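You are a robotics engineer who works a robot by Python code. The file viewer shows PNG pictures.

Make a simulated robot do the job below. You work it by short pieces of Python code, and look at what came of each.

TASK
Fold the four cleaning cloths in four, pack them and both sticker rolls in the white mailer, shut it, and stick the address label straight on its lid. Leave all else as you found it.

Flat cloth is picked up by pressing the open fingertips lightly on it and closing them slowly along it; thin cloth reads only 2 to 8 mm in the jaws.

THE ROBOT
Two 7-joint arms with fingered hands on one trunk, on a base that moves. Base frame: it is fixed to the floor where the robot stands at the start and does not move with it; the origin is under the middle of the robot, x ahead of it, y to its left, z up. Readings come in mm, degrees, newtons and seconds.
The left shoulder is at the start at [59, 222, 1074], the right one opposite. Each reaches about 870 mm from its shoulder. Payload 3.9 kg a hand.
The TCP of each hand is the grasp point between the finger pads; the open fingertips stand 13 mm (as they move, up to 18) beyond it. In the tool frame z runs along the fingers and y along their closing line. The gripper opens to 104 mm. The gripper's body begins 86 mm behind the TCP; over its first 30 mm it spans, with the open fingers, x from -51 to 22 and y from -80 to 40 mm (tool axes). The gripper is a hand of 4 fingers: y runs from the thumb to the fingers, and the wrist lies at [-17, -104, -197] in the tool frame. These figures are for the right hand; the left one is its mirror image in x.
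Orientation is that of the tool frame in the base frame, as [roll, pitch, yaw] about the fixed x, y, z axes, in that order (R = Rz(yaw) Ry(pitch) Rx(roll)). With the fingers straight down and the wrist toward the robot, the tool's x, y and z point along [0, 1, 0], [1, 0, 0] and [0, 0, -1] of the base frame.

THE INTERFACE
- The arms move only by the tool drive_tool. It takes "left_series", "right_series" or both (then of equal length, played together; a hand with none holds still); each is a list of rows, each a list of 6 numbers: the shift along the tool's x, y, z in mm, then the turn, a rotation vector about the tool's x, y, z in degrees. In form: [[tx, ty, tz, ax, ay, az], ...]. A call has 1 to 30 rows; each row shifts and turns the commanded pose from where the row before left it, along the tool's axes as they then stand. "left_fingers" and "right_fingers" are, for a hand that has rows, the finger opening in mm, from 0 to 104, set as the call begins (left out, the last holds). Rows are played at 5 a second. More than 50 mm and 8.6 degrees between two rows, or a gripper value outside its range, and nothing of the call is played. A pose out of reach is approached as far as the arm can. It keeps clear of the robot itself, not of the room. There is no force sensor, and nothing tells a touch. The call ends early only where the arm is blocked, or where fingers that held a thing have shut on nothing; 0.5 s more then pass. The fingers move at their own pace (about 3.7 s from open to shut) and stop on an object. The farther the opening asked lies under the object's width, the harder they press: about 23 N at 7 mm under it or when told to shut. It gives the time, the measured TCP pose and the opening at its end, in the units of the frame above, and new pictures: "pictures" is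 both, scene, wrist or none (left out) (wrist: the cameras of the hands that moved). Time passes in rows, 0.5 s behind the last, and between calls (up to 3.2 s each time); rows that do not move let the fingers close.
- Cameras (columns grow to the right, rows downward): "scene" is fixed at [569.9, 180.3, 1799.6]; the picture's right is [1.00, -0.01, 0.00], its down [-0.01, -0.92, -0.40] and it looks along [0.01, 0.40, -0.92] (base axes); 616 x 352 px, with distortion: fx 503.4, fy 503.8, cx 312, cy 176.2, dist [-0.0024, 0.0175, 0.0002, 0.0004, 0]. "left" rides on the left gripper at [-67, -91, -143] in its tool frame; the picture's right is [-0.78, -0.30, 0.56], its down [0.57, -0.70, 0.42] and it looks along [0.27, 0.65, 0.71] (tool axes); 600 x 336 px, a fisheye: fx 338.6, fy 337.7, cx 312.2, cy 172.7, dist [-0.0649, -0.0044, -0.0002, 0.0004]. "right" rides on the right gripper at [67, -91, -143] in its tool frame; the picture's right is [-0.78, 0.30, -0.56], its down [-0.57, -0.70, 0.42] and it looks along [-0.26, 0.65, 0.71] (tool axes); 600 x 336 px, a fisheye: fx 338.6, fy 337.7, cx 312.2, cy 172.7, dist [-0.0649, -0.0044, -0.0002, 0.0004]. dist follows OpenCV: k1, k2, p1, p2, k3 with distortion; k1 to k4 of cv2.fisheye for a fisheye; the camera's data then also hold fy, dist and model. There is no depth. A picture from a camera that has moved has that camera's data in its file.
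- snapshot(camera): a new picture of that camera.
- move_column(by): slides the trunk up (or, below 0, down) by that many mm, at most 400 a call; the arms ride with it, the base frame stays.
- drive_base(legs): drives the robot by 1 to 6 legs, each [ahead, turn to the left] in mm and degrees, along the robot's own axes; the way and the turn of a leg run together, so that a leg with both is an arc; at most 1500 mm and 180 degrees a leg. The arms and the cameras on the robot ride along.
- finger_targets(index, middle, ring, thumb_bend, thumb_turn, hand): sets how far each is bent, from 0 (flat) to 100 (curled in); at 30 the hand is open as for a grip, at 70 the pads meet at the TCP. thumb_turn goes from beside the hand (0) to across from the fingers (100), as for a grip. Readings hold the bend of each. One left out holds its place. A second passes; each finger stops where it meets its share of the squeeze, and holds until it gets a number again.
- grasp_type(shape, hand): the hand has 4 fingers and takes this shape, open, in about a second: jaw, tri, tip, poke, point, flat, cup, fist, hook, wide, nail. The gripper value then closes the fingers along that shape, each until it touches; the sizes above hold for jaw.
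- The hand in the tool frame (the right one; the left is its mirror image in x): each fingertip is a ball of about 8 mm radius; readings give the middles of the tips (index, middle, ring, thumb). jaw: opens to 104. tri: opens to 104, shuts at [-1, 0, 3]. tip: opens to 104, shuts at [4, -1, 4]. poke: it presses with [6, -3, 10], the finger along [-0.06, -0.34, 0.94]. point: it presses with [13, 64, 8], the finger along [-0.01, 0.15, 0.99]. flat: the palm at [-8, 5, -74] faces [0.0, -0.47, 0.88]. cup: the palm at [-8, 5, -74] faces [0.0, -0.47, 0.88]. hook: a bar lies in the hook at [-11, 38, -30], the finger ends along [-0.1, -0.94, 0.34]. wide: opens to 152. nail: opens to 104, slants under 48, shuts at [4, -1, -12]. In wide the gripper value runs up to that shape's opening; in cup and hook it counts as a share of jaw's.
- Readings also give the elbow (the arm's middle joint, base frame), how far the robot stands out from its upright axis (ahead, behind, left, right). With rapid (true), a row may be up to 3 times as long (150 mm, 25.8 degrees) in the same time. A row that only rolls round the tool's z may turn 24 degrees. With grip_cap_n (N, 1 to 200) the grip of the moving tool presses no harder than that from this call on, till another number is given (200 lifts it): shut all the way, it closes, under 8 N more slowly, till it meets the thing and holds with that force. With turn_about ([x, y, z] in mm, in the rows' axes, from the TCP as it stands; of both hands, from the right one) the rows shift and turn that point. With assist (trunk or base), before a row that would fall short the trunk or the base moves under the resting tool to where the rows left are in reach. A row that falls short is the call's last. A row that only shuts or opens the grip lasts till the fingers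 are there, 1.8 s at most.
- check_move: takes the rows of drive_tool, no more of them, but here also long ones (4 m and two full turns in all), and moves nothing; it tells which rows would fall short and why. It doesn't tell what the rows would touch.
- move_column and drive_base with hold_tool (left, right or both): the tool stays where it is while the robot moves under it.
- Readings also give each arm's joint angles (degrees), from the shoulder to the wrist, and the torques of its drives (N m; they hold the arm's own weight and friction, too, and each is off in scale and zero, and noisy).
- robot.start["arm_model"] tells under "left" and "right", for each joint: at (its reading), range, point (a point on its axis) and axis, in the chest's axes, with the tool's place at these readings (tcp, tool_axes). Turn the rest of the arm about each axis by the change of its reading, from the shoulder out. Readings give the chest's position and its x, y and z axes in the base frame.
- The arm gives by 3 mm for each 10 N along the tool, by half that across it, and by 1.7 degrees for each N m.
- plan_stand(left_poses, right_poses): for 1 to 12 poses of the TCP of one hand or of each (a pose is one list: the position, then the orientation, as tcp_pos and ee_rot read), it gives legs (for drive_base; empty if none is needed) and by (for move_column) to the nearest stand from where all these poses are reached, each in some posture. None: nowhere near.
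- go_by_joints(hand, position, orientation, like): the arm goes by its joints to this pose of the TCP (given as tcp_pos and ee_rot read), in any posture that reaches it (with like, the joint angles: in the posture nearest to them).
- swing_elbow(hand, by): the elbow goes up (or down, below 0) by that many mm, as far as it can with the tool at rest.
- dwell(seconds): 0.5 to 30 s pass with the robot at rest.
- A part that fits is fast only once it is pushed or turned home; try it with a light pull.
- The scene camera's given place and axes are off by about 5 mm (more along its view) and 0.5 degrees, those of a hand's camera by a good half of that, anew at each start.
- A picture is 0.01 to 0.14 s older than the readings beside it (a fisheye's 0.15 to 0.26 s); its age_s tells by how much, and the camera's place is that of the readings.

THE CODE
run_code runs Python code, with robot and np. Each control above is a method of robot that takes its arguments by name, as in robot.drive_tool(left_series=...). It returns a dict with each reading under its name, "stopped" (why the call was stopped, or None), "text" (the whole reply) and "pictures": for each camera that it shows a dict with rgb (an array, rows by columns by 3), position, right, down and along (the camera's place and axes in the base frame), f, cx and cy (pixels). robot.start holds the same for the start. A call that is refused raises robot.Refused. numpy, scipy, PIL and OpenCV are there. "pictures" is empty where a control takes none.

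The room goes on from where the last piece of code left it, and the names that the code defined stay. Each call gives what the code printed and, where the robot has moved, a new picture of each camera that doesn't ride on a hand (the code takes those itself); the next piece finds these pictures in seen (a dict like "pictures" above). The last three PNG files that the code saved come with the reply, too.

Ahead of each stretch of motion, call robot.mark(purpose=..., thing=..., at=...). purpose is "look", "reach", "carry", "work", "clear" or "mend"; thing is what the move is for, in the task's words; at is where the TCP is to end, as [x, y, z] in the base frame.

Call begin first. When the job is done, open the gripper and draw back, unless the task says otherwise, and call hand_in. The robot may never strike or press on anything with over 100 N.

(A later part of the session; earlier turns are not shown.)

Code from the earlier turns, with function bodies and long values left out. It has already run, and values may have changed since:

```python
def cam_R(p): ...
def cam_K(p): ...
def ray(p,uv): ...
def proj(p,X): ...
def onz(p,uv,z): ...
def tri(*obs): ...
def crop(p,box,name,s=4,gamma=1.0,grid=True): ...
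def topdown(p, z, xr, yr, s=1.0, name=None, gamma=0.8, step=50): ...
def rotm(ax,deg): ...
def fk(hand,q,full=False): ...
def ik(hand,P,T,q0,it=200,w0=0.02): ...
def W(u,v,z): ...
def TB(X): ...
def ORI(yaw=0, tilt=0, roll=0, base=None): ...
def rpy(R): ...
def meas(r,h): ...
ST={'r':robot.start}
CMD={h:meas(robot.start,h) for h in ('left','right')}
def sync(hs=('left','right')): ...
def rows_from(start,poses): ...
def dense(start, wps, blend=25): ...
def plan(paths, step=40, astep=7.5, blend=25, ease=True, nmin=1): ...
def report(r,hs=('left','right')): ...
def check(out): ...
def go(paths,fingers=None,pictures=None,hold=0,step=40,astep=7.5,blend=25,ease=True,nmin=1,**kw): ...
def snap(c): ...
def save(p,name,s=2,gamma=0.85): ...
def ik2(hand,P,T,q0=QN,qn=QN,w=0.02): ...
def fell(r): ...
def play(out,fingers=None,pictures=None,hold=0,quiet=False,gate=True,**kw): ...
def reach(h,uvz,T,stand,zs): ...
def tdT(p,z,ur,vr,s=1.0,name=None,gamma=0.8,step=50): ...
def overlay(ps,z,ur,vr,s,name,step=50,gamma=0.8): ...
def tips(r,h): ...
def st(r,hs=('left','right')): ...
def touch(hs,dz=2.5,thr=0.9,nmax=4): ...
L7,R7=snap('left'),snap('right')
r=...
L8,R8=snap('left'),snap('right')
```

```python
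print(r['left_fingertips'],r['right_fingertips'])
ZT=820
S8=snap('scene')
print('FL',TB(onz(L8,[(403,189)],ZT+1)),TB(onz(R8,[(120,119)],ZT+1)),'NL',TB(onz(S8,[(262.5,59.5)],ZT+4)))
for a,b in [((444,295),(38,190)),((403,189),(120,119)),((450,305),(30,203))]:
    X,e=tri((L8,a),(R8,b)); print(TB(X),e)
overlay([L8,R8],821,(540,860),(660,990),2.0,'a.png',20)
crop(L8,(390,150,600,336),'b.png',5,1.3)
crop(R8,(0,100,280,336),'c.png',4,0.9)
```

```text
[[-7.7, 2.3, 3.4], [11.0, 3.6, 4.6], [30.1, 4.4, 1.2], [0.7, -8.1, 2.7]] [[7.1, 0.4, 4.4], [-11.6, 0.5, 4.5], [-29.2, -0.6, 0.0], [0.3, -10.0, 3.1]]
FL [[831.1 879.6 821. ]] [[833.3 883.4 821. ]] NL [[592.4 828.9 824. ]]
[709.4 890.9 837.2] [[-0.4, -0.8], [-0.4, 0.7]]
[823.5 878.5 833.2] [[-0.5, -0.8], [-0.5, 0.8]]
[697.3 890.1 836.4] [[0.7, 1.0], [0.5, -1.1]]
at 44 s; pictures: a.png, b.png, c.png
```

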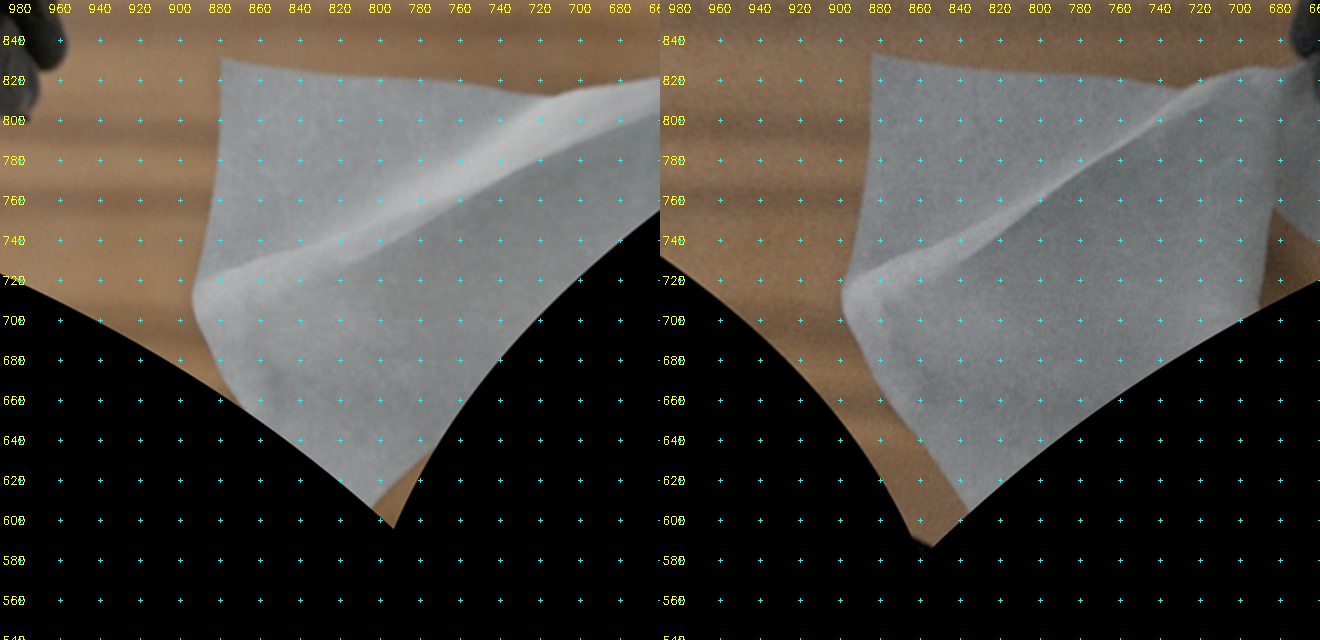

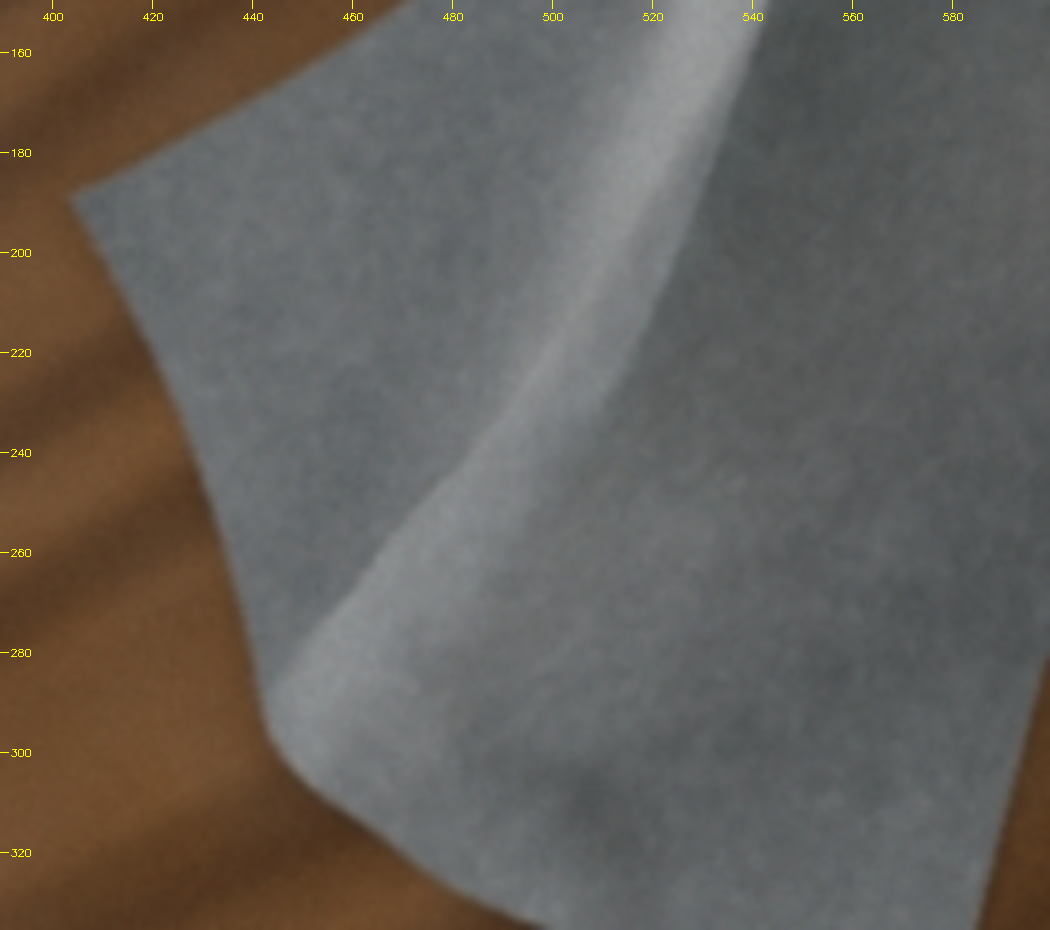

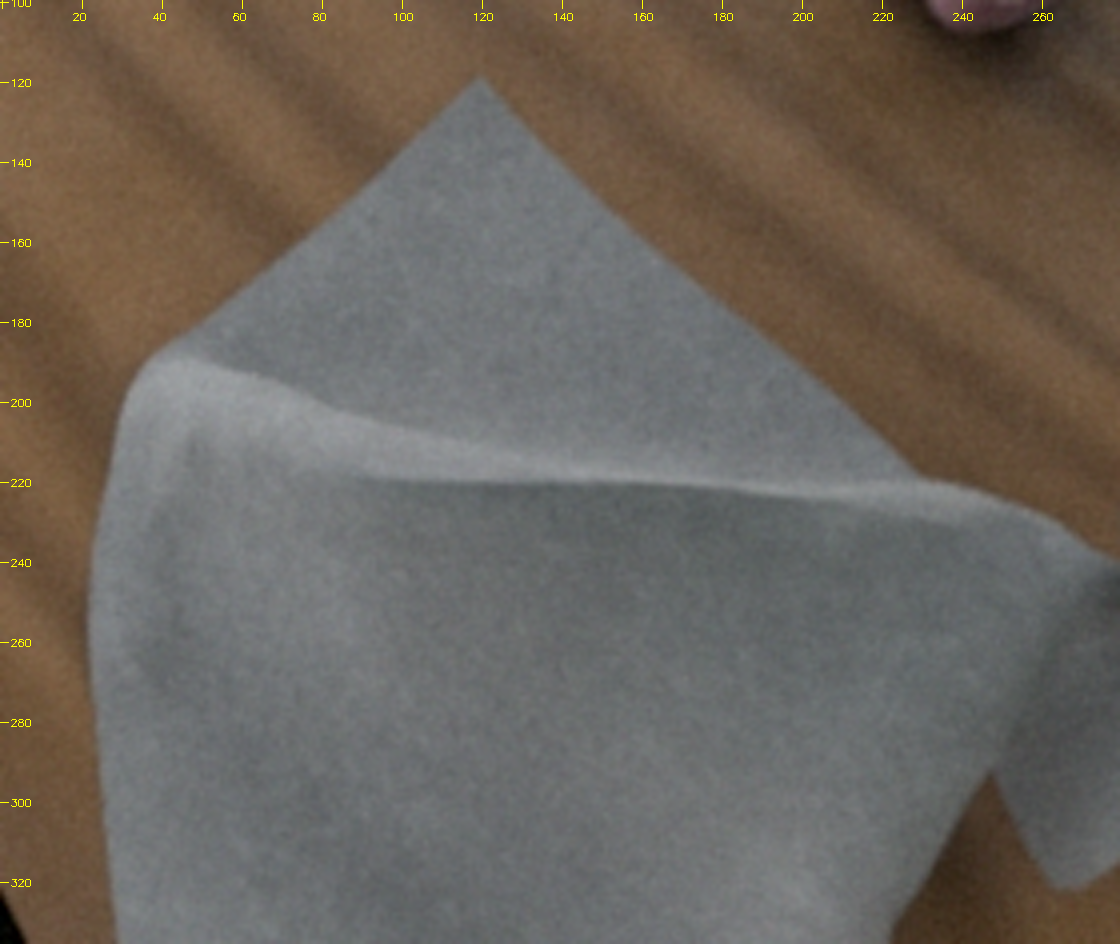

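```python
robot.mark(purpose="mend",thing="grey cleaning cloth",at=W(705,860,828).tolist())
r=go({'left':[(W(715,885,915),ORI(0,0)),(W(705,860,870),ORI(0,0))],'right':[(W(736,713,955),ORI(0,5)),(W(733,716,948),ORI(0,5))]},fingers={'left':64},step=12,quiet=True)
print(r['left_finger_gap'],r['left_fingertips'])
r=go({'left':[(W(705,860,827.5),ORI(0,0))],'right':[(W(731,718,942),ORI(0,5))]},step=12); st(r)
L9,R9=snap('left'),snap('right')
save(L9,'a.png'); save(R9,'b.png')
```

```text
64.3 [[-10.1, 39.9, 3.9], [11.1, 39.9, 4.1], [33.2, 39.7, 0.5], [0.2, -41.2, 3.2]]
left uvz [705.8 860.5 830.9] err [0.8 0.5 3.4] aerr [ 0.1 -0.4 -0. ] gap 64.3 q [ 50.  17. -94.  92.  10. -79. 106.]
right uvz [730.7 718.8 942.5] err [-0.3  0.8  0.5] aerr [ 0.  -0.2  0.1] gap 0.0 q [-13.  22. -15. 128.   4. -70.  22.]
t 48.4
left err [0.8 0.5 3.4] tipz [827.3 828.2 830.7 827.4] gap 64.3 tq [9.31, -1.03, 4.74, 4.44, -0.39, 0.19, 0.04] bend [45.0, 46.0, 46.0, 46.0, 99.0]
right err [-0.3  0.8  0.5] tipz [938.2 938.1 942.4 938.5] gap 0.0 tq [4.83, 2.04, 3.33, 7.99, -0.99, 0.73, -0.01] bend [71.0, 72.0, 72.0, 69.0, 100.0]
at 48 s; pictures: scene, a.png, b.png
```

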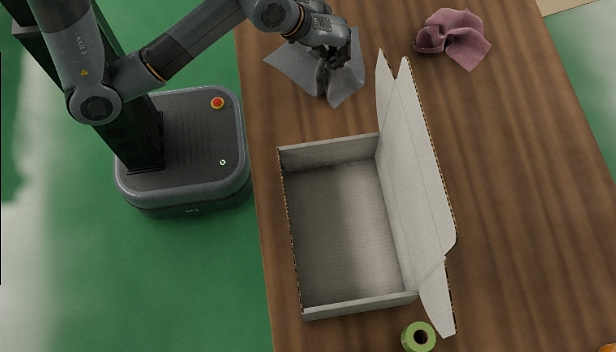

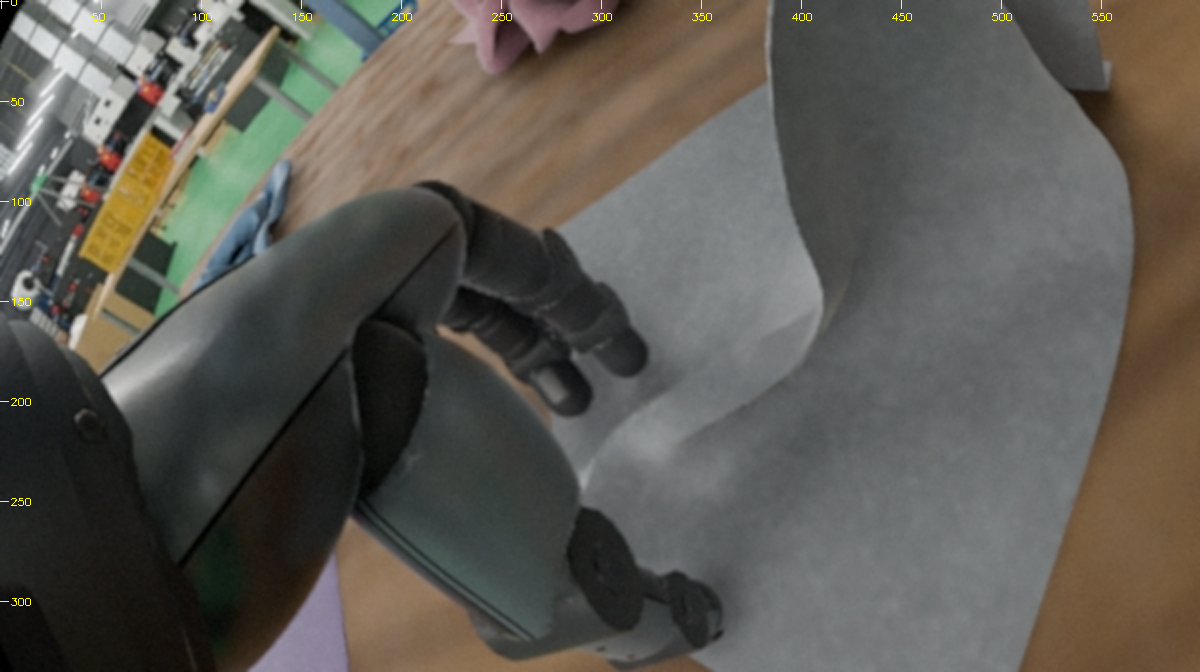

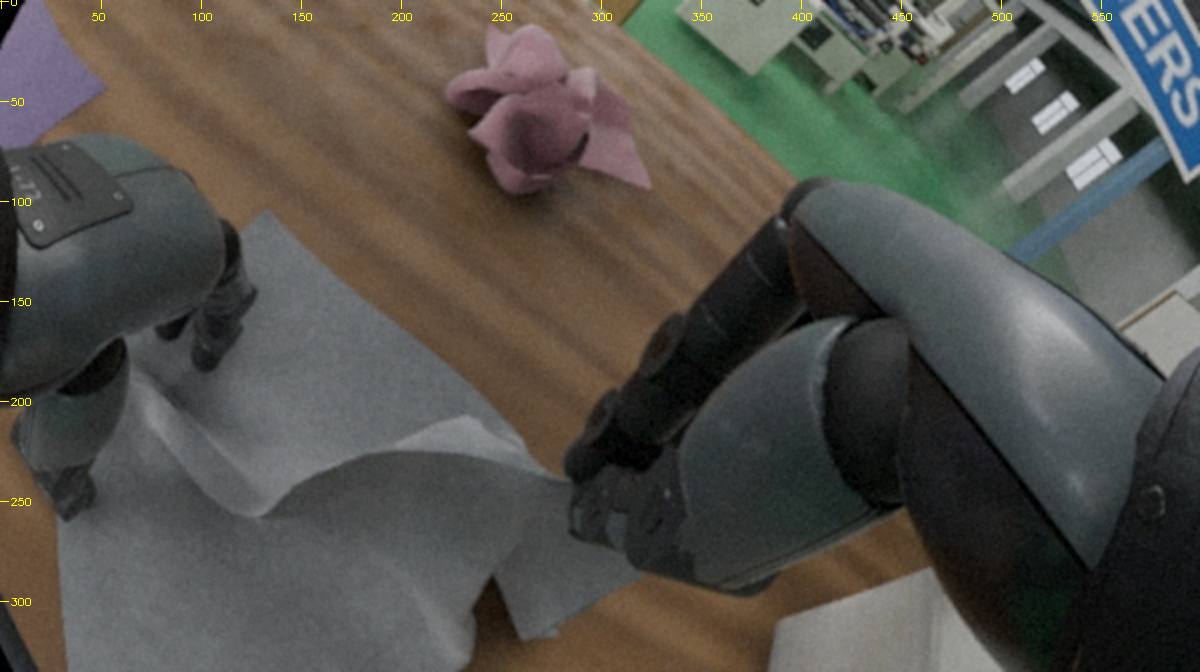

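```python
r=play({'left':[]},fingers={'left':0},hold=11); st(r)
print(r['left_fingertips'])
L9,R9=snap('left'),snap('right')
save(L9,'a.png'); save(R9,'b.png')
```

```text
left uvz [704.2 858.8 831.4] err [-0.8 -1.2  3.9] aerr [-0.1  0.2 -0.1] gap 0.0 q [ 50.  17. -94.  93.  11. -79. 106.]
t 53.6
left err [-0.8 -1.2  3.9] tipz [826.3 827.  830.1 828.6] gap 0.0 tq [9.39, 0.45, 4.41, 2.72, -0.43, -0.26, -0.09] bend [70.0, 71.0, 72.0, 70.0, 100.0]
right err [-0.5  0.6  0.9] tipz [938.6 938.5 942.8 938.9] gap 0.0 tq [4.46, 2.52, 3.27, 8.02, -1.01, 0.75, -0.01] bend [71.0, 72.0, 72.0, 69.0, 100.0]
[[-7.8, 3.0, 5.1], [10.4, 3.4, 4.4], [28.7, 1.0, 1.2], [0.9, -8.6, 2.8]]
at 54 s; pictures: scene, a.png, b.png
```

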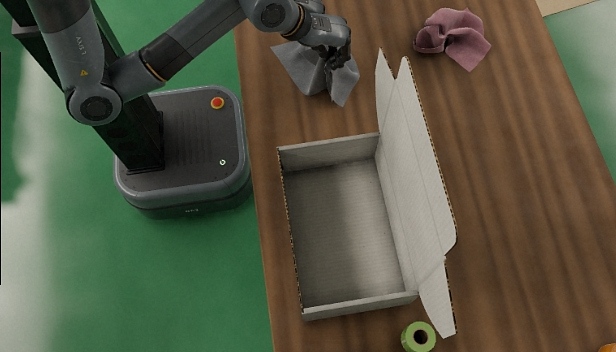

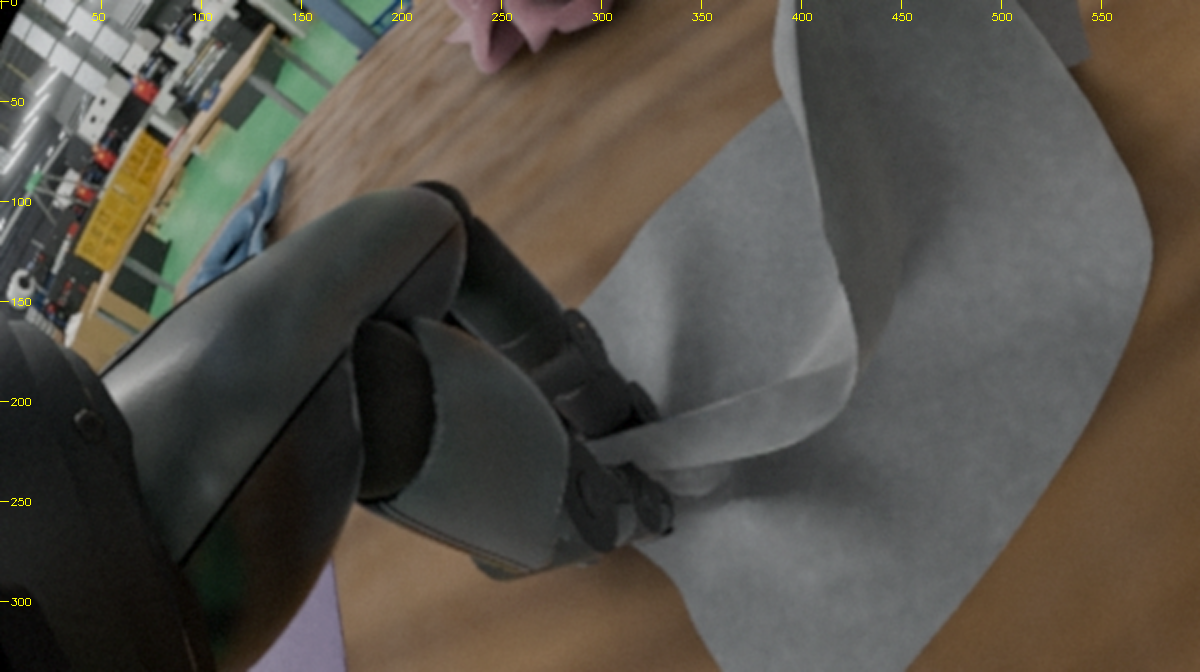

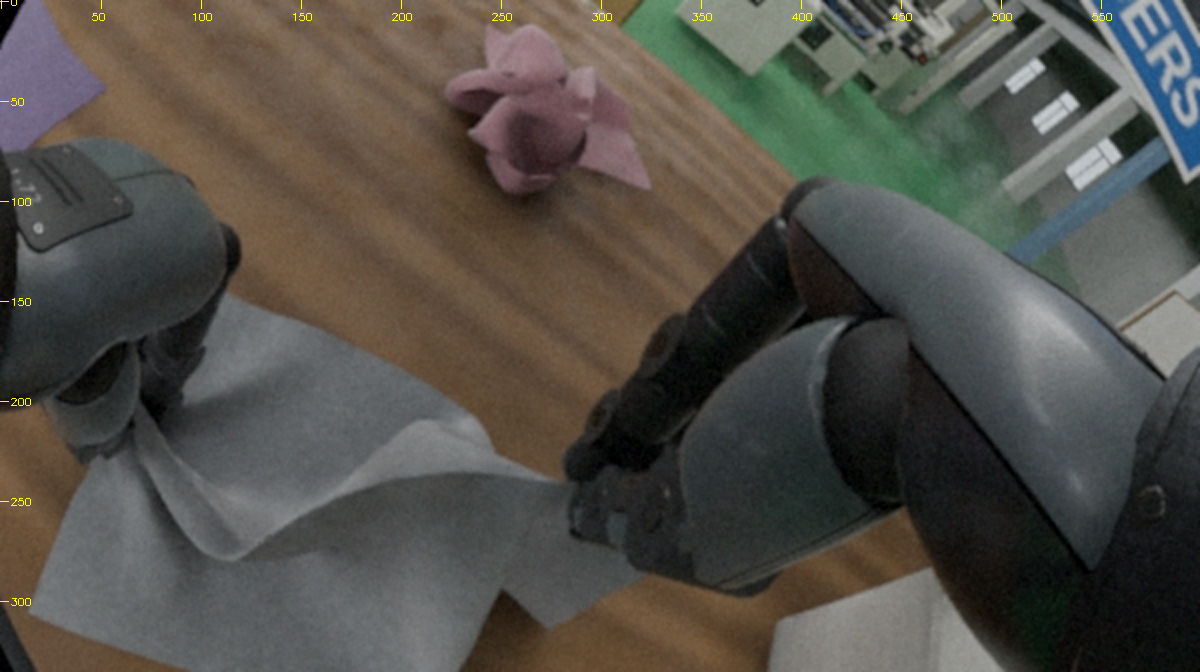

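```python
robot.mark(purpose="work",thing="grey cleaning cloth",at=W(740,912,955).tolist())
r=go({'left':[(W(710,880,870),ORI(0,1)),(W(740,912,955),ORI(0,5))],'right':[(W(734,717,950),ORI(0,5)),(W(740,715,965),ORI(0,5))]},step=[14,22]); st(r)
L10,R10=snap('left'),snap('right')
save(L10,'a.png'); save(R10,'b.png'); crop(snap('scene'),(220,0,420,140),'c.png',5)
```

```text
left uvz [740.  913.  954.7] err [-0.   1.  -0.3] aerr [ 0.1 -0.  -0.2] gap 0.0 q [ 56.  32. -85. 114.  14. -88. 100.]
right uvz [740.3 714.9 965.2] err [ 0.3 -0.1  0.2] aerr [ 0.  -0.1  0.1] gap 0.0 q [-10.  23. -13. 130.   6. -74.  22.]
t 55.8
left err [-0.   1.  -0.3] tipz [949.9 950.6 953.6 950.8] gap 0.0 tq [12.52, 0.4, 7.93, 4.24, -1.36, -0.11, 0.01] bend [70.0, 71.0, 72.0, 70.0, 100.0]
right err [ 0.3 -0.1  0.2] tipz [960.9 960.8 965.1 961.2] gap 0.0 tq [5.3, 2.52, 3.57, 7.84, -0.96, 0.69, 0.0] bend [71.0, 72.0, 72.0, 69.0, 100.0]
at 57 s; pictures: scene, a.png, b.png, c.png
```

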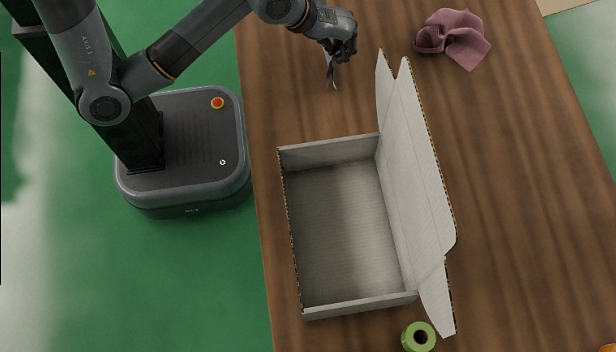

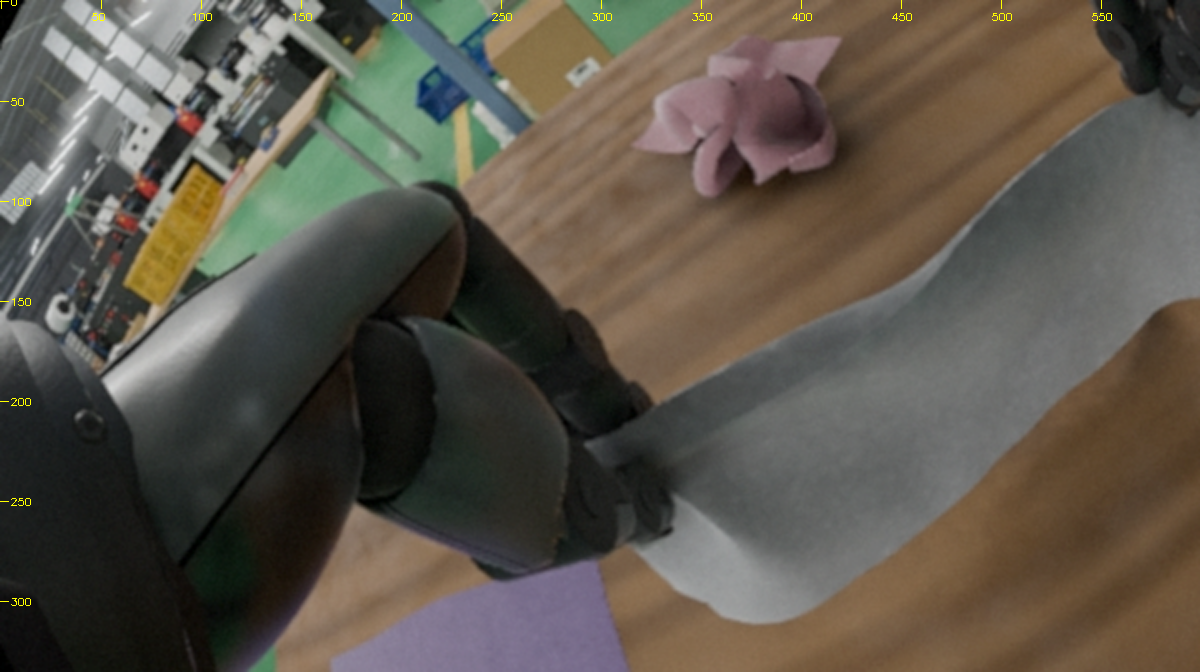

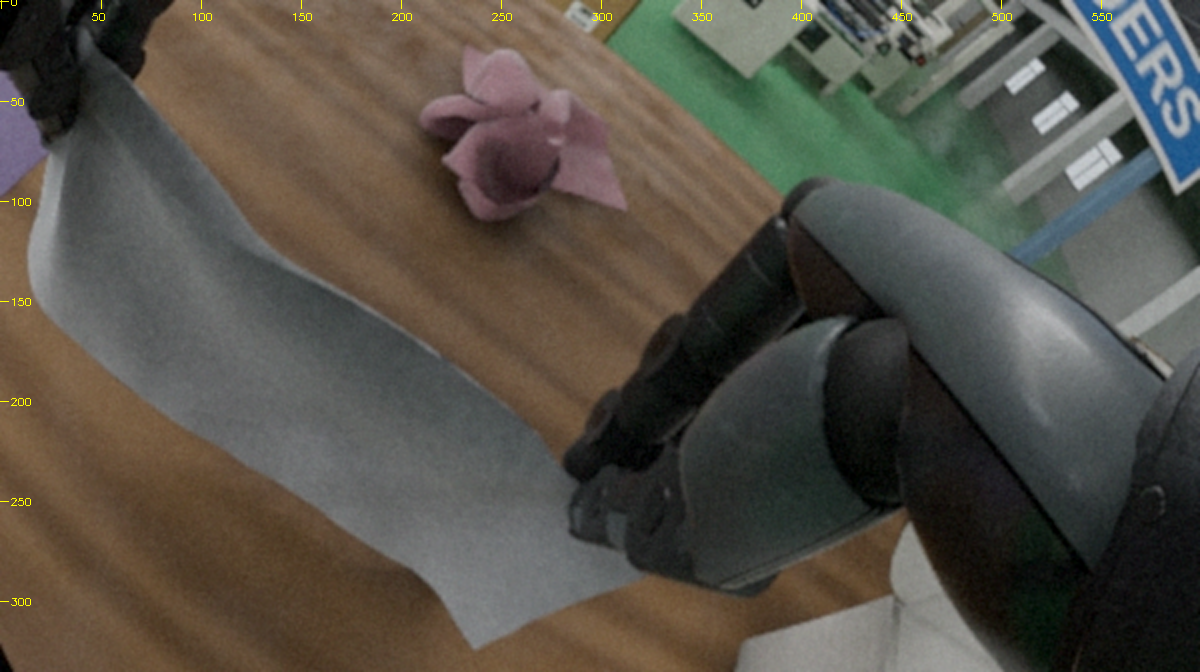

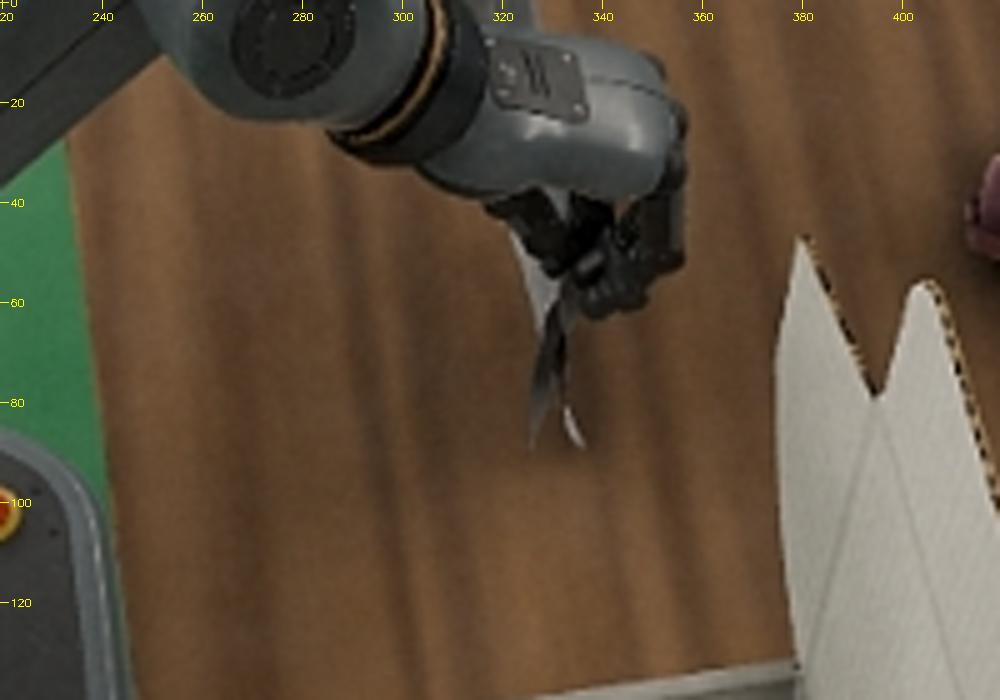

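```python
S10=snap('scene'); X,e=tri((R10,(237,323)),(S10,(326,89.5))); print(TB(X),e)
robot.mark(purpose="work",thing="grey cleaning cloth",at=W(612,915,841).tolist())
pl={'left':[(W(710,914,930),ORI(0,10)),(W(645,915,862),ORI(0,20)),(W(612,915,841),ORI(0,25))],
    'right':[(W(707,714,938),ORI(0,10)),(W(638,713,868),ORI(0,20)),(W(602,713,844),ORI(0,25))]}
r=go(pl,step=18); st(r)
L11,R11=snap('left'),snap('right')
save(L11,'a.png'); save(R11,'b.png'); crop(snap('scene'),(220,0,420,140),'c.png',5)
```

```text
[717.1 699.  859.1] [[1.3, -4.2], [-1.5, 0.6]]
left uvz [612.  916.1 841.6] err [0.  1.1 0.6] aerr [-0.1  0.2 -0. ] gap 0.0 q [  42.   21. -113.  103.  -24.  -99.  123.]
right uvz [602.2 713.  843.7] err [ 0.2  0.  -0.3] aerr [-0.2  0.2 -0.1] gap 0.0 q [-51.   9. -16. 122. -17. -10.  18.]
t 63.3
left err [0.  1.1 0.6] tipz [838.2 839.  840.9 835.2] gap 0.0 tq [7.24, -1.52, 4.6, 6.05, -1.39, -0.72, -0.03] bend [70.0, 71.0, 72.0, 70.0, 100.0]
right err [ 0.2  0.  -0.3] tipz [840.8 839.9 843.6 836.8] gap 0.0 tq [-3.73, 1.33, 1.05, 8.37, -0.81, 0.81, -0.03] bend [71.0, 72.0, 72.0, 69.0, 100.0]
at 63 s; pictures: scene, a.png, b.png, c.png
```

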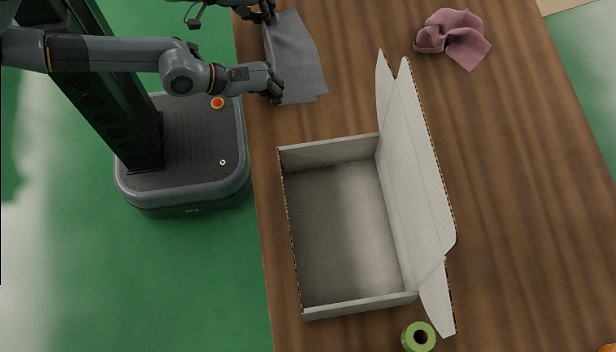

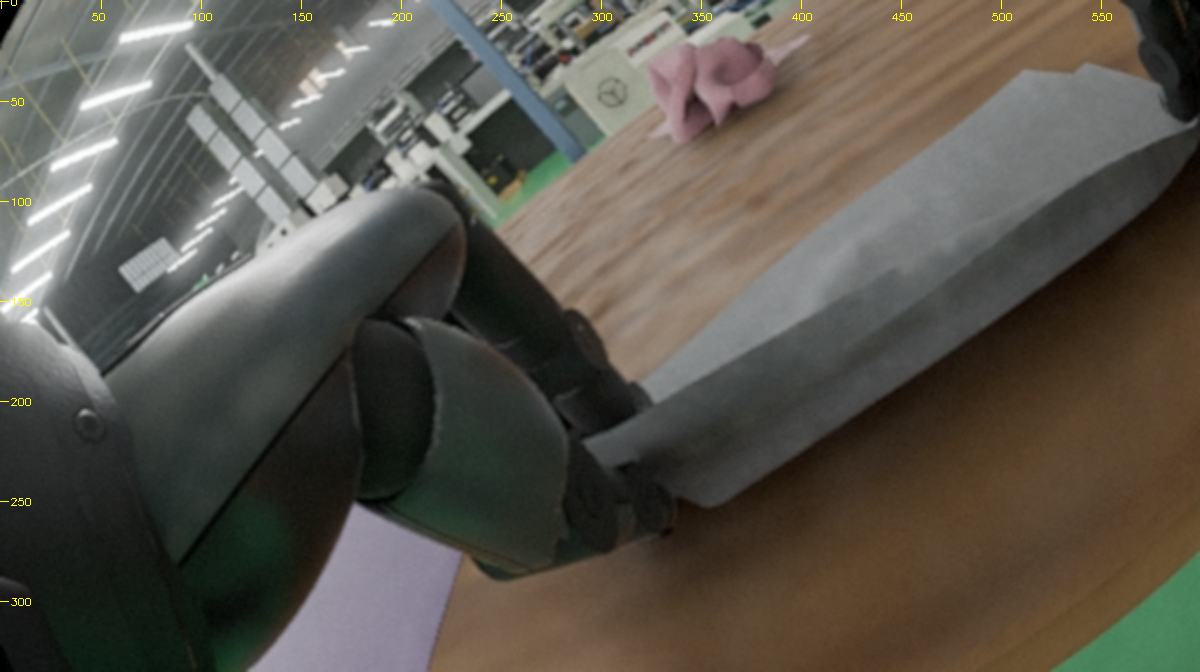

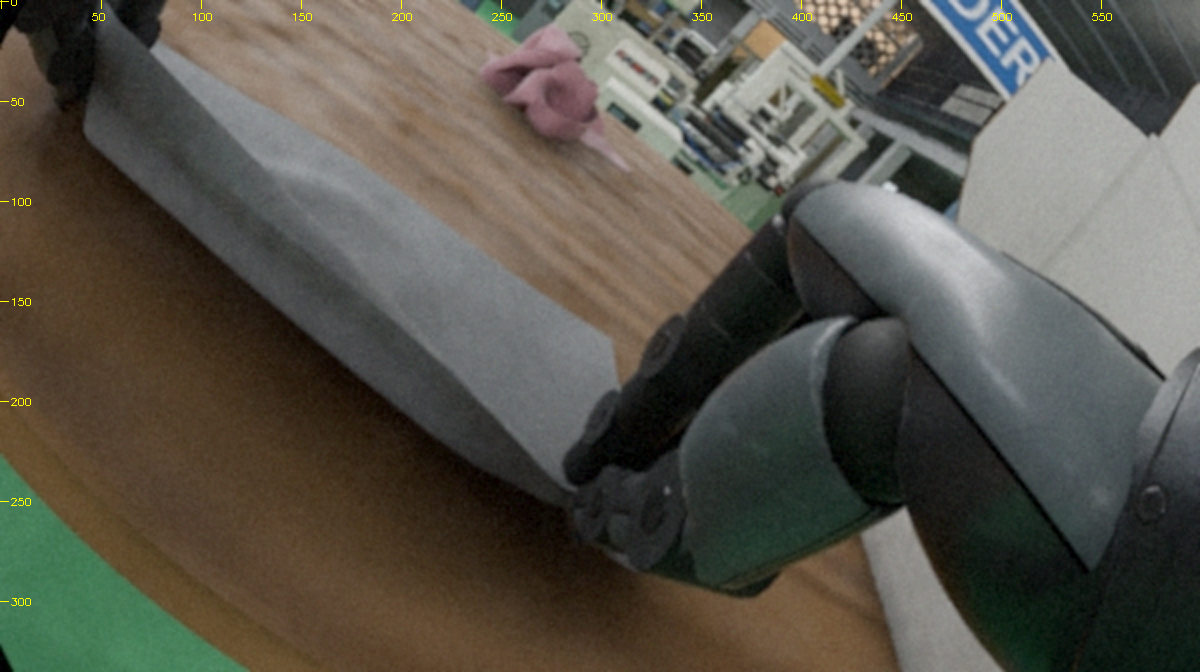

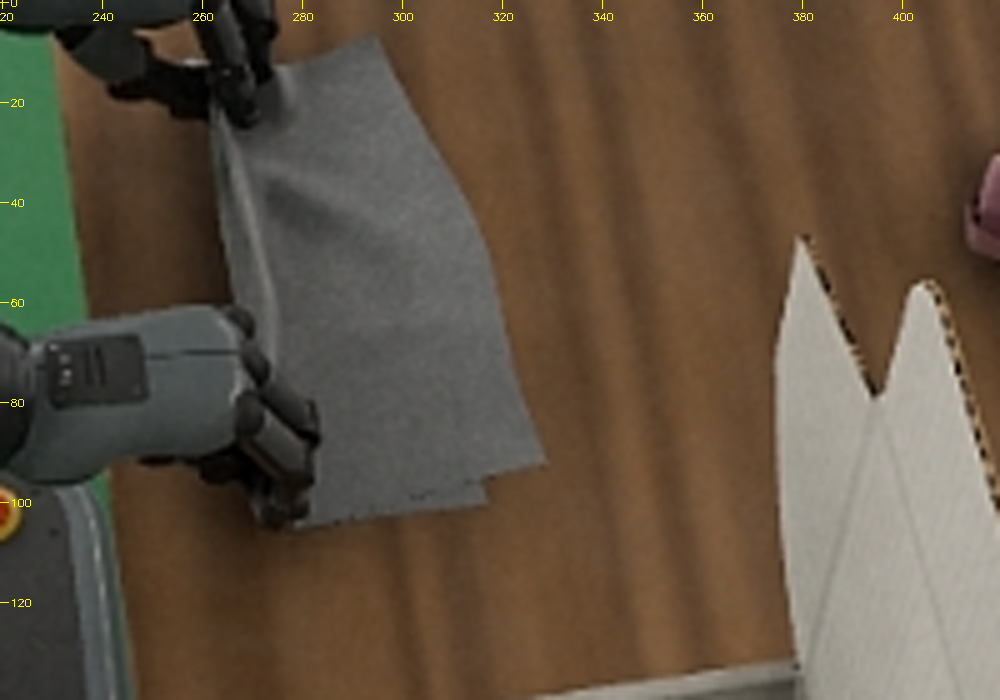

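```python
robot.mark(purpose="clear",thing="grey cleaning cloth",at=W(600,960,960).tolist())
r=play({'left':[(CMD['left'][0]+[0,0,2],CMD['left'][1])],'right':[(CMD['right'][0]+[0,0,2],CMD['right'][1])]},fingers={'left':24,'right':24},hold=4,quiet=True)
pl={'left':[(W(592,918,868),ORI(0,22)),(W(620,985,960),ORI(0,5))],
    'right':[(W(584,713,871),ORI(0,22)),(W(625,715,945),ORI(25,5))]}
out=plan(pl,step=[18,40]); print(check(out))
```

```text
every row is in reach
left fingertips at the last pose, as now bent (base frame): [[489.0, 1061.0, 958.0], [486.0, 1081.0, 958.0], [483.0, 1100.0, 962.0], [447.0, 1064.0, 955.0]]
right fingertips at the last pose, as now bent (base frame): [[525.0, 818.0, 943.0], [536.0, 802.0, 943.0], [547.0, 785.0, 947.0], [496.0, 788.0, 940.0]]
at 64 s; pictures: scene
```

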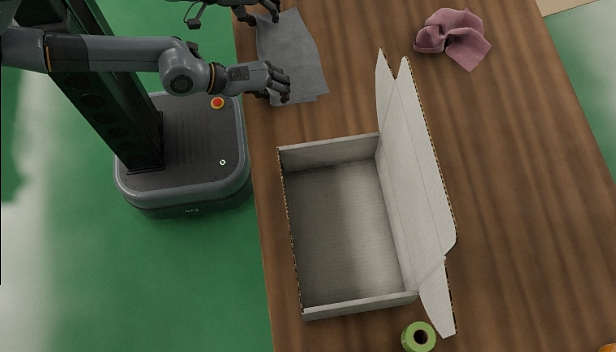

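```python
pl={'left':[(W(578,918,858),ORI(0,22)),(W(590,950,915),ORI(0,12)),(W(620,1000,960),ORI(0,3))],
    'right':[(W(574,713,861),ORI(0,22)),(W(600,725,915),ORI(15,10)),(W(645,745,960),ORI(45,0))]}
r=go(pl,step=[18,35,40])
L12,R12,S12=snap('left'),snap('right'),snap('scene')
save(L12,'a.png'); save(R12,'b.png'); overlay([L12,R12,S12],823,(540,800),(660,990),1.5,'c.png',20)
```

```text
left uvz [ 620.  1001.7  960.8] err [-0.   1.7  0.8] aerr [-0.1 -0.1 -0.2] gap 24.5 q [ 48.  50. -95. 141.   3. -95. 107.]
right uvz [645.3 745.5 959.9] err [ 0.3  0.5 -0.1] aerr [-0.4 -0.2 -0.1] gap 23.4 q [-16.  79. -18. 142.  53. -42.   7.]
t 66.9
at 67 s; pictures: scene, a.png, b.png, c.png
```

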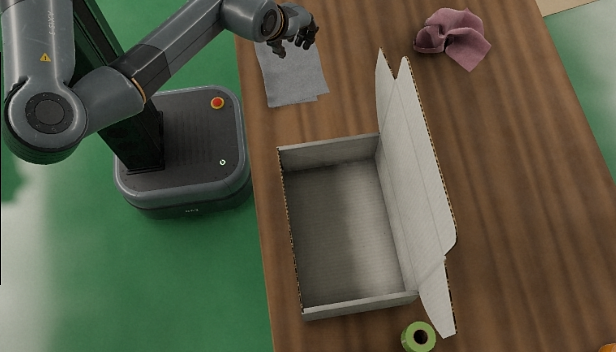

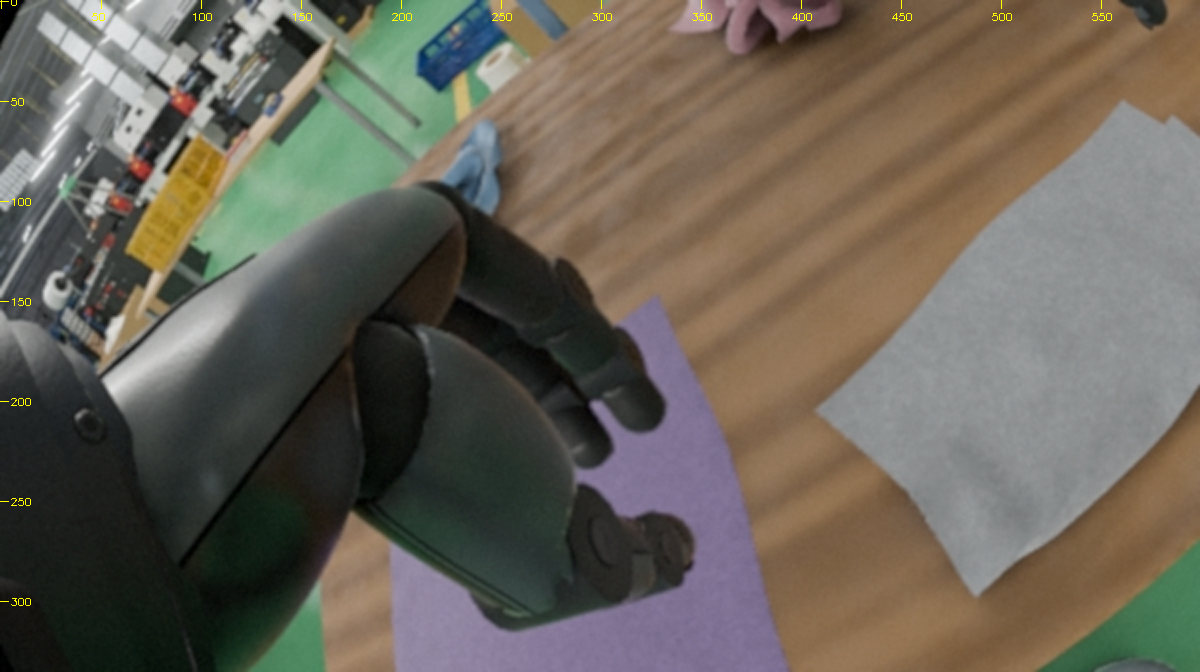

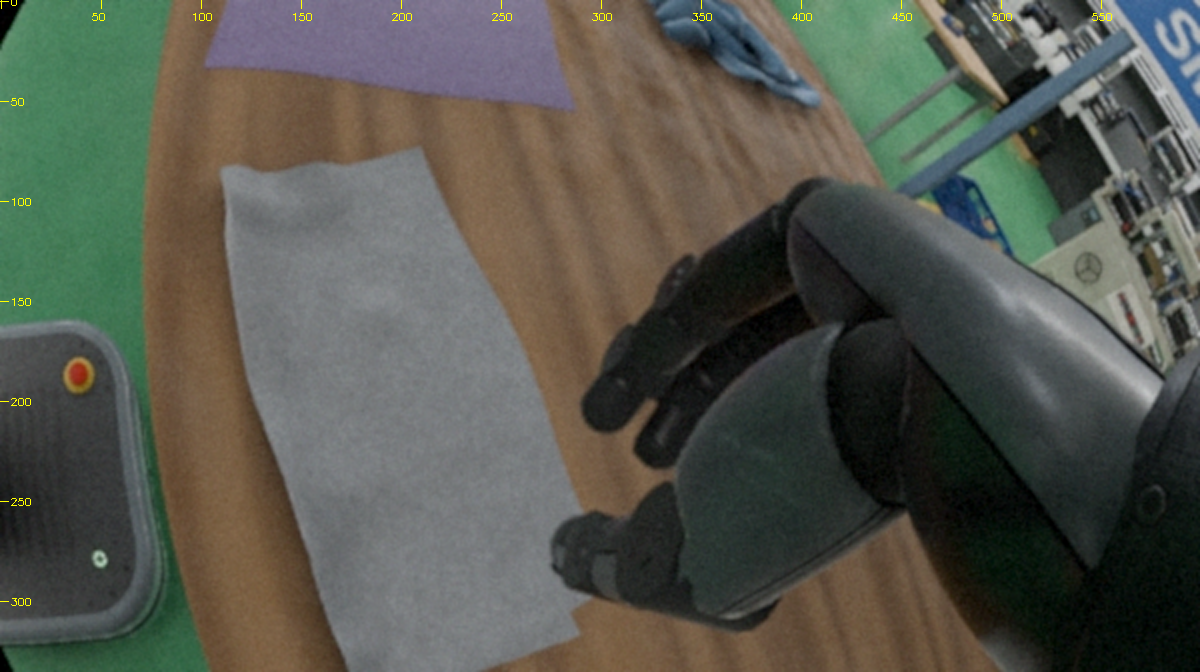

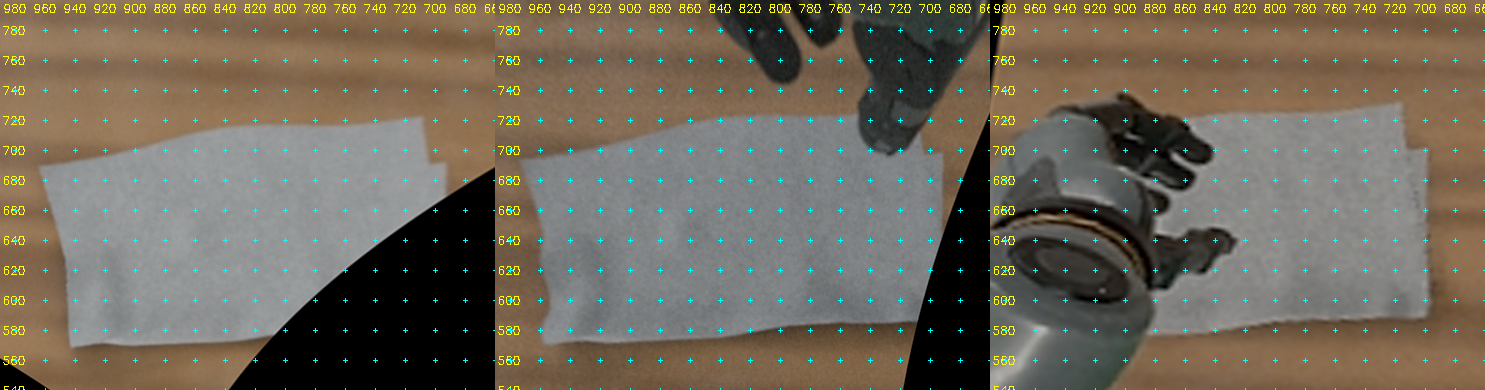

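```python
def press(hs,want=2.5,nmax=3,tol=0.8):
    # settle each hand to 'want' mm of give along z (about 2 N a mm)
    for k in range(nmax):
        r=ST['r']; mv={}
        for h in hs:
            e=(meas(r,h)[0]-CMD[h][0])[2]
            if e<0.8: mv[h]=[(CMD[h][0]-[0,0,want+0.5],CMD[h][1])]
            elif abs(e-want)>tol: mv[h]=[(CMD[h][0]+[0,0,e-want],CMD[h][1])]
        if not mv: break
        go(mv,quiet=True,gate=False)
    r=ST['r']; print('touch z',{h:round(meas(r,h)[0][2],1) for h in hs}); st(r,hs)
    return r
robot.mark(purpose="mend",thing="grey cleaning cloth",at=W(600,757,832).tolist())
r=go({'right':[(W(635,762,890),ORI(85,0)),(W(628,765,855),ORI(90,0.5)),(W(628,765,833),ORI(90,0.5))]},fingers={'right':64},step=[30,20,12])
r=press(['right'],2.0)
L13,R13,S13=snap('left'),snap('right'),snap('scene')
save(L13,'a.png'); save(R13,'b.png')
```

```text
right uvz [628.3 765.6 834.9] err [0.3 0.6 1.9] aerr [ 0.1 -0.2  0.1] gap 64.1 q [  7.  66. -41. 118.  86. -51. -61.]
t 69.4
touch z {'right': np.float64(834.9)}
right err [0.3 0.6 1.9] tipz [831.7 832.3 835.6 831.1] gap 64.1 tq [5.34, 7.24, 5.64, 3.58, -0.29, 0.25, -0.12] bend [46.0, 46.0, 45.0, 45.0, 99.0]
at 69 s; pictures: scene, a.png, b.png
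```

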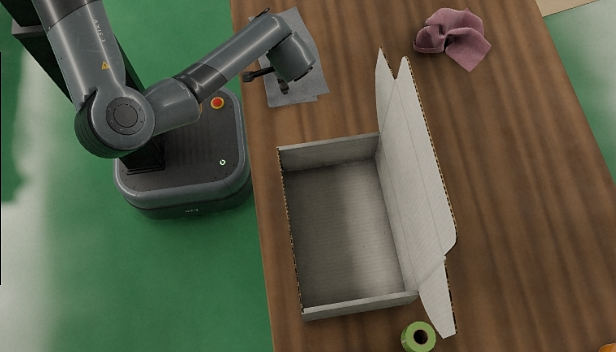

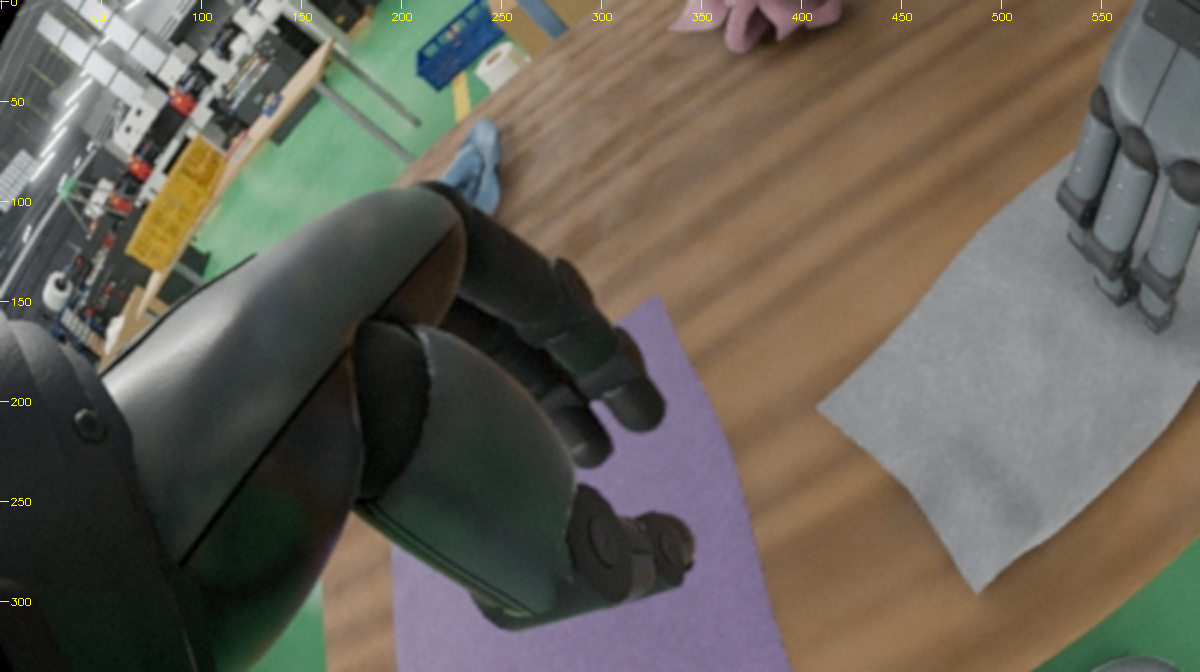

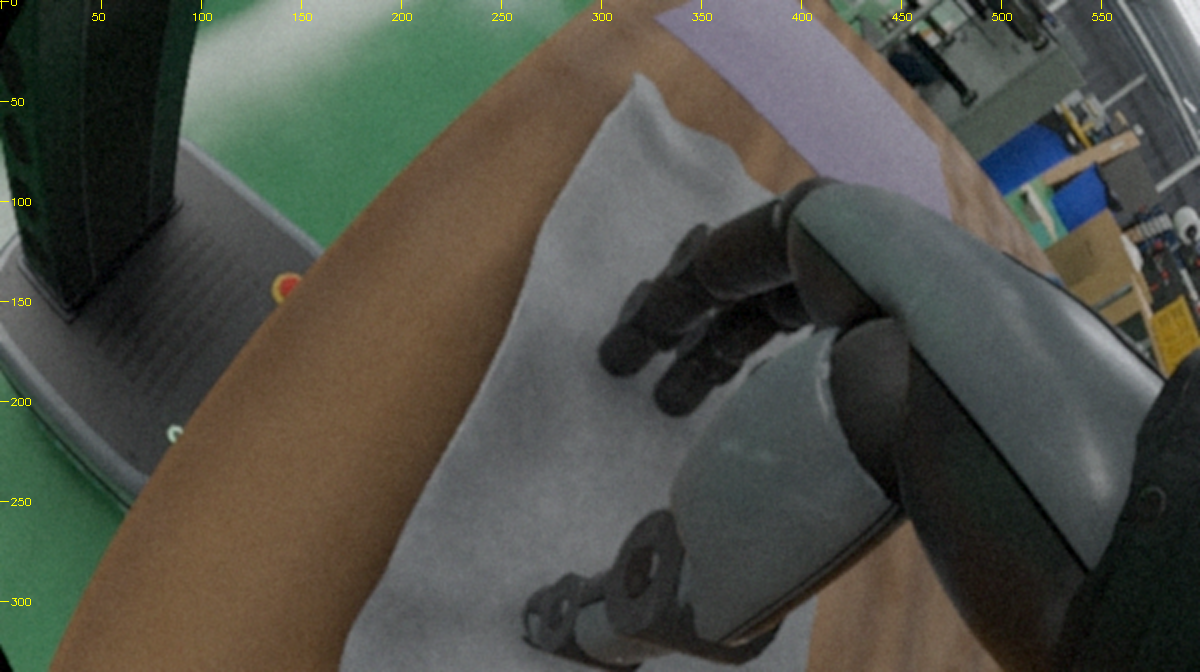

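```python
P=CMD['right'][0]
r=go({'right':[(P+W(-26,-8,0),ORI(90,0.5))]},step=6); st(r,['right'])
L13,R13,S13=snap('left'),snap('right'),snap('scene')
save(L13,'a.png'); save(R13,'b.png'); overlay([L13,R13,S13],823,(540,800),(660,990),1.5,'c.png',20)
```

```text
right uvz [603.5 757.3 834.8] err [1.5 0.3 1.8] aerr [ 0.  -0.3  0.2] gap 63.1 q [  2.  70. -40. 122.  86. -49. -62.]
t 70.9
right err [1.5 0.3 1.8] tipz [831.5 831.4 835.5 831.7] gap 63.1 tq [4.06, 8.17, 5.09, 3.39, -0.13, -0.11, -0.01] bend [46.0, 45.0, 45.0, 46.0, 100.0]
at 71 s; pictures: scene, a.png, b.png, c.png
```

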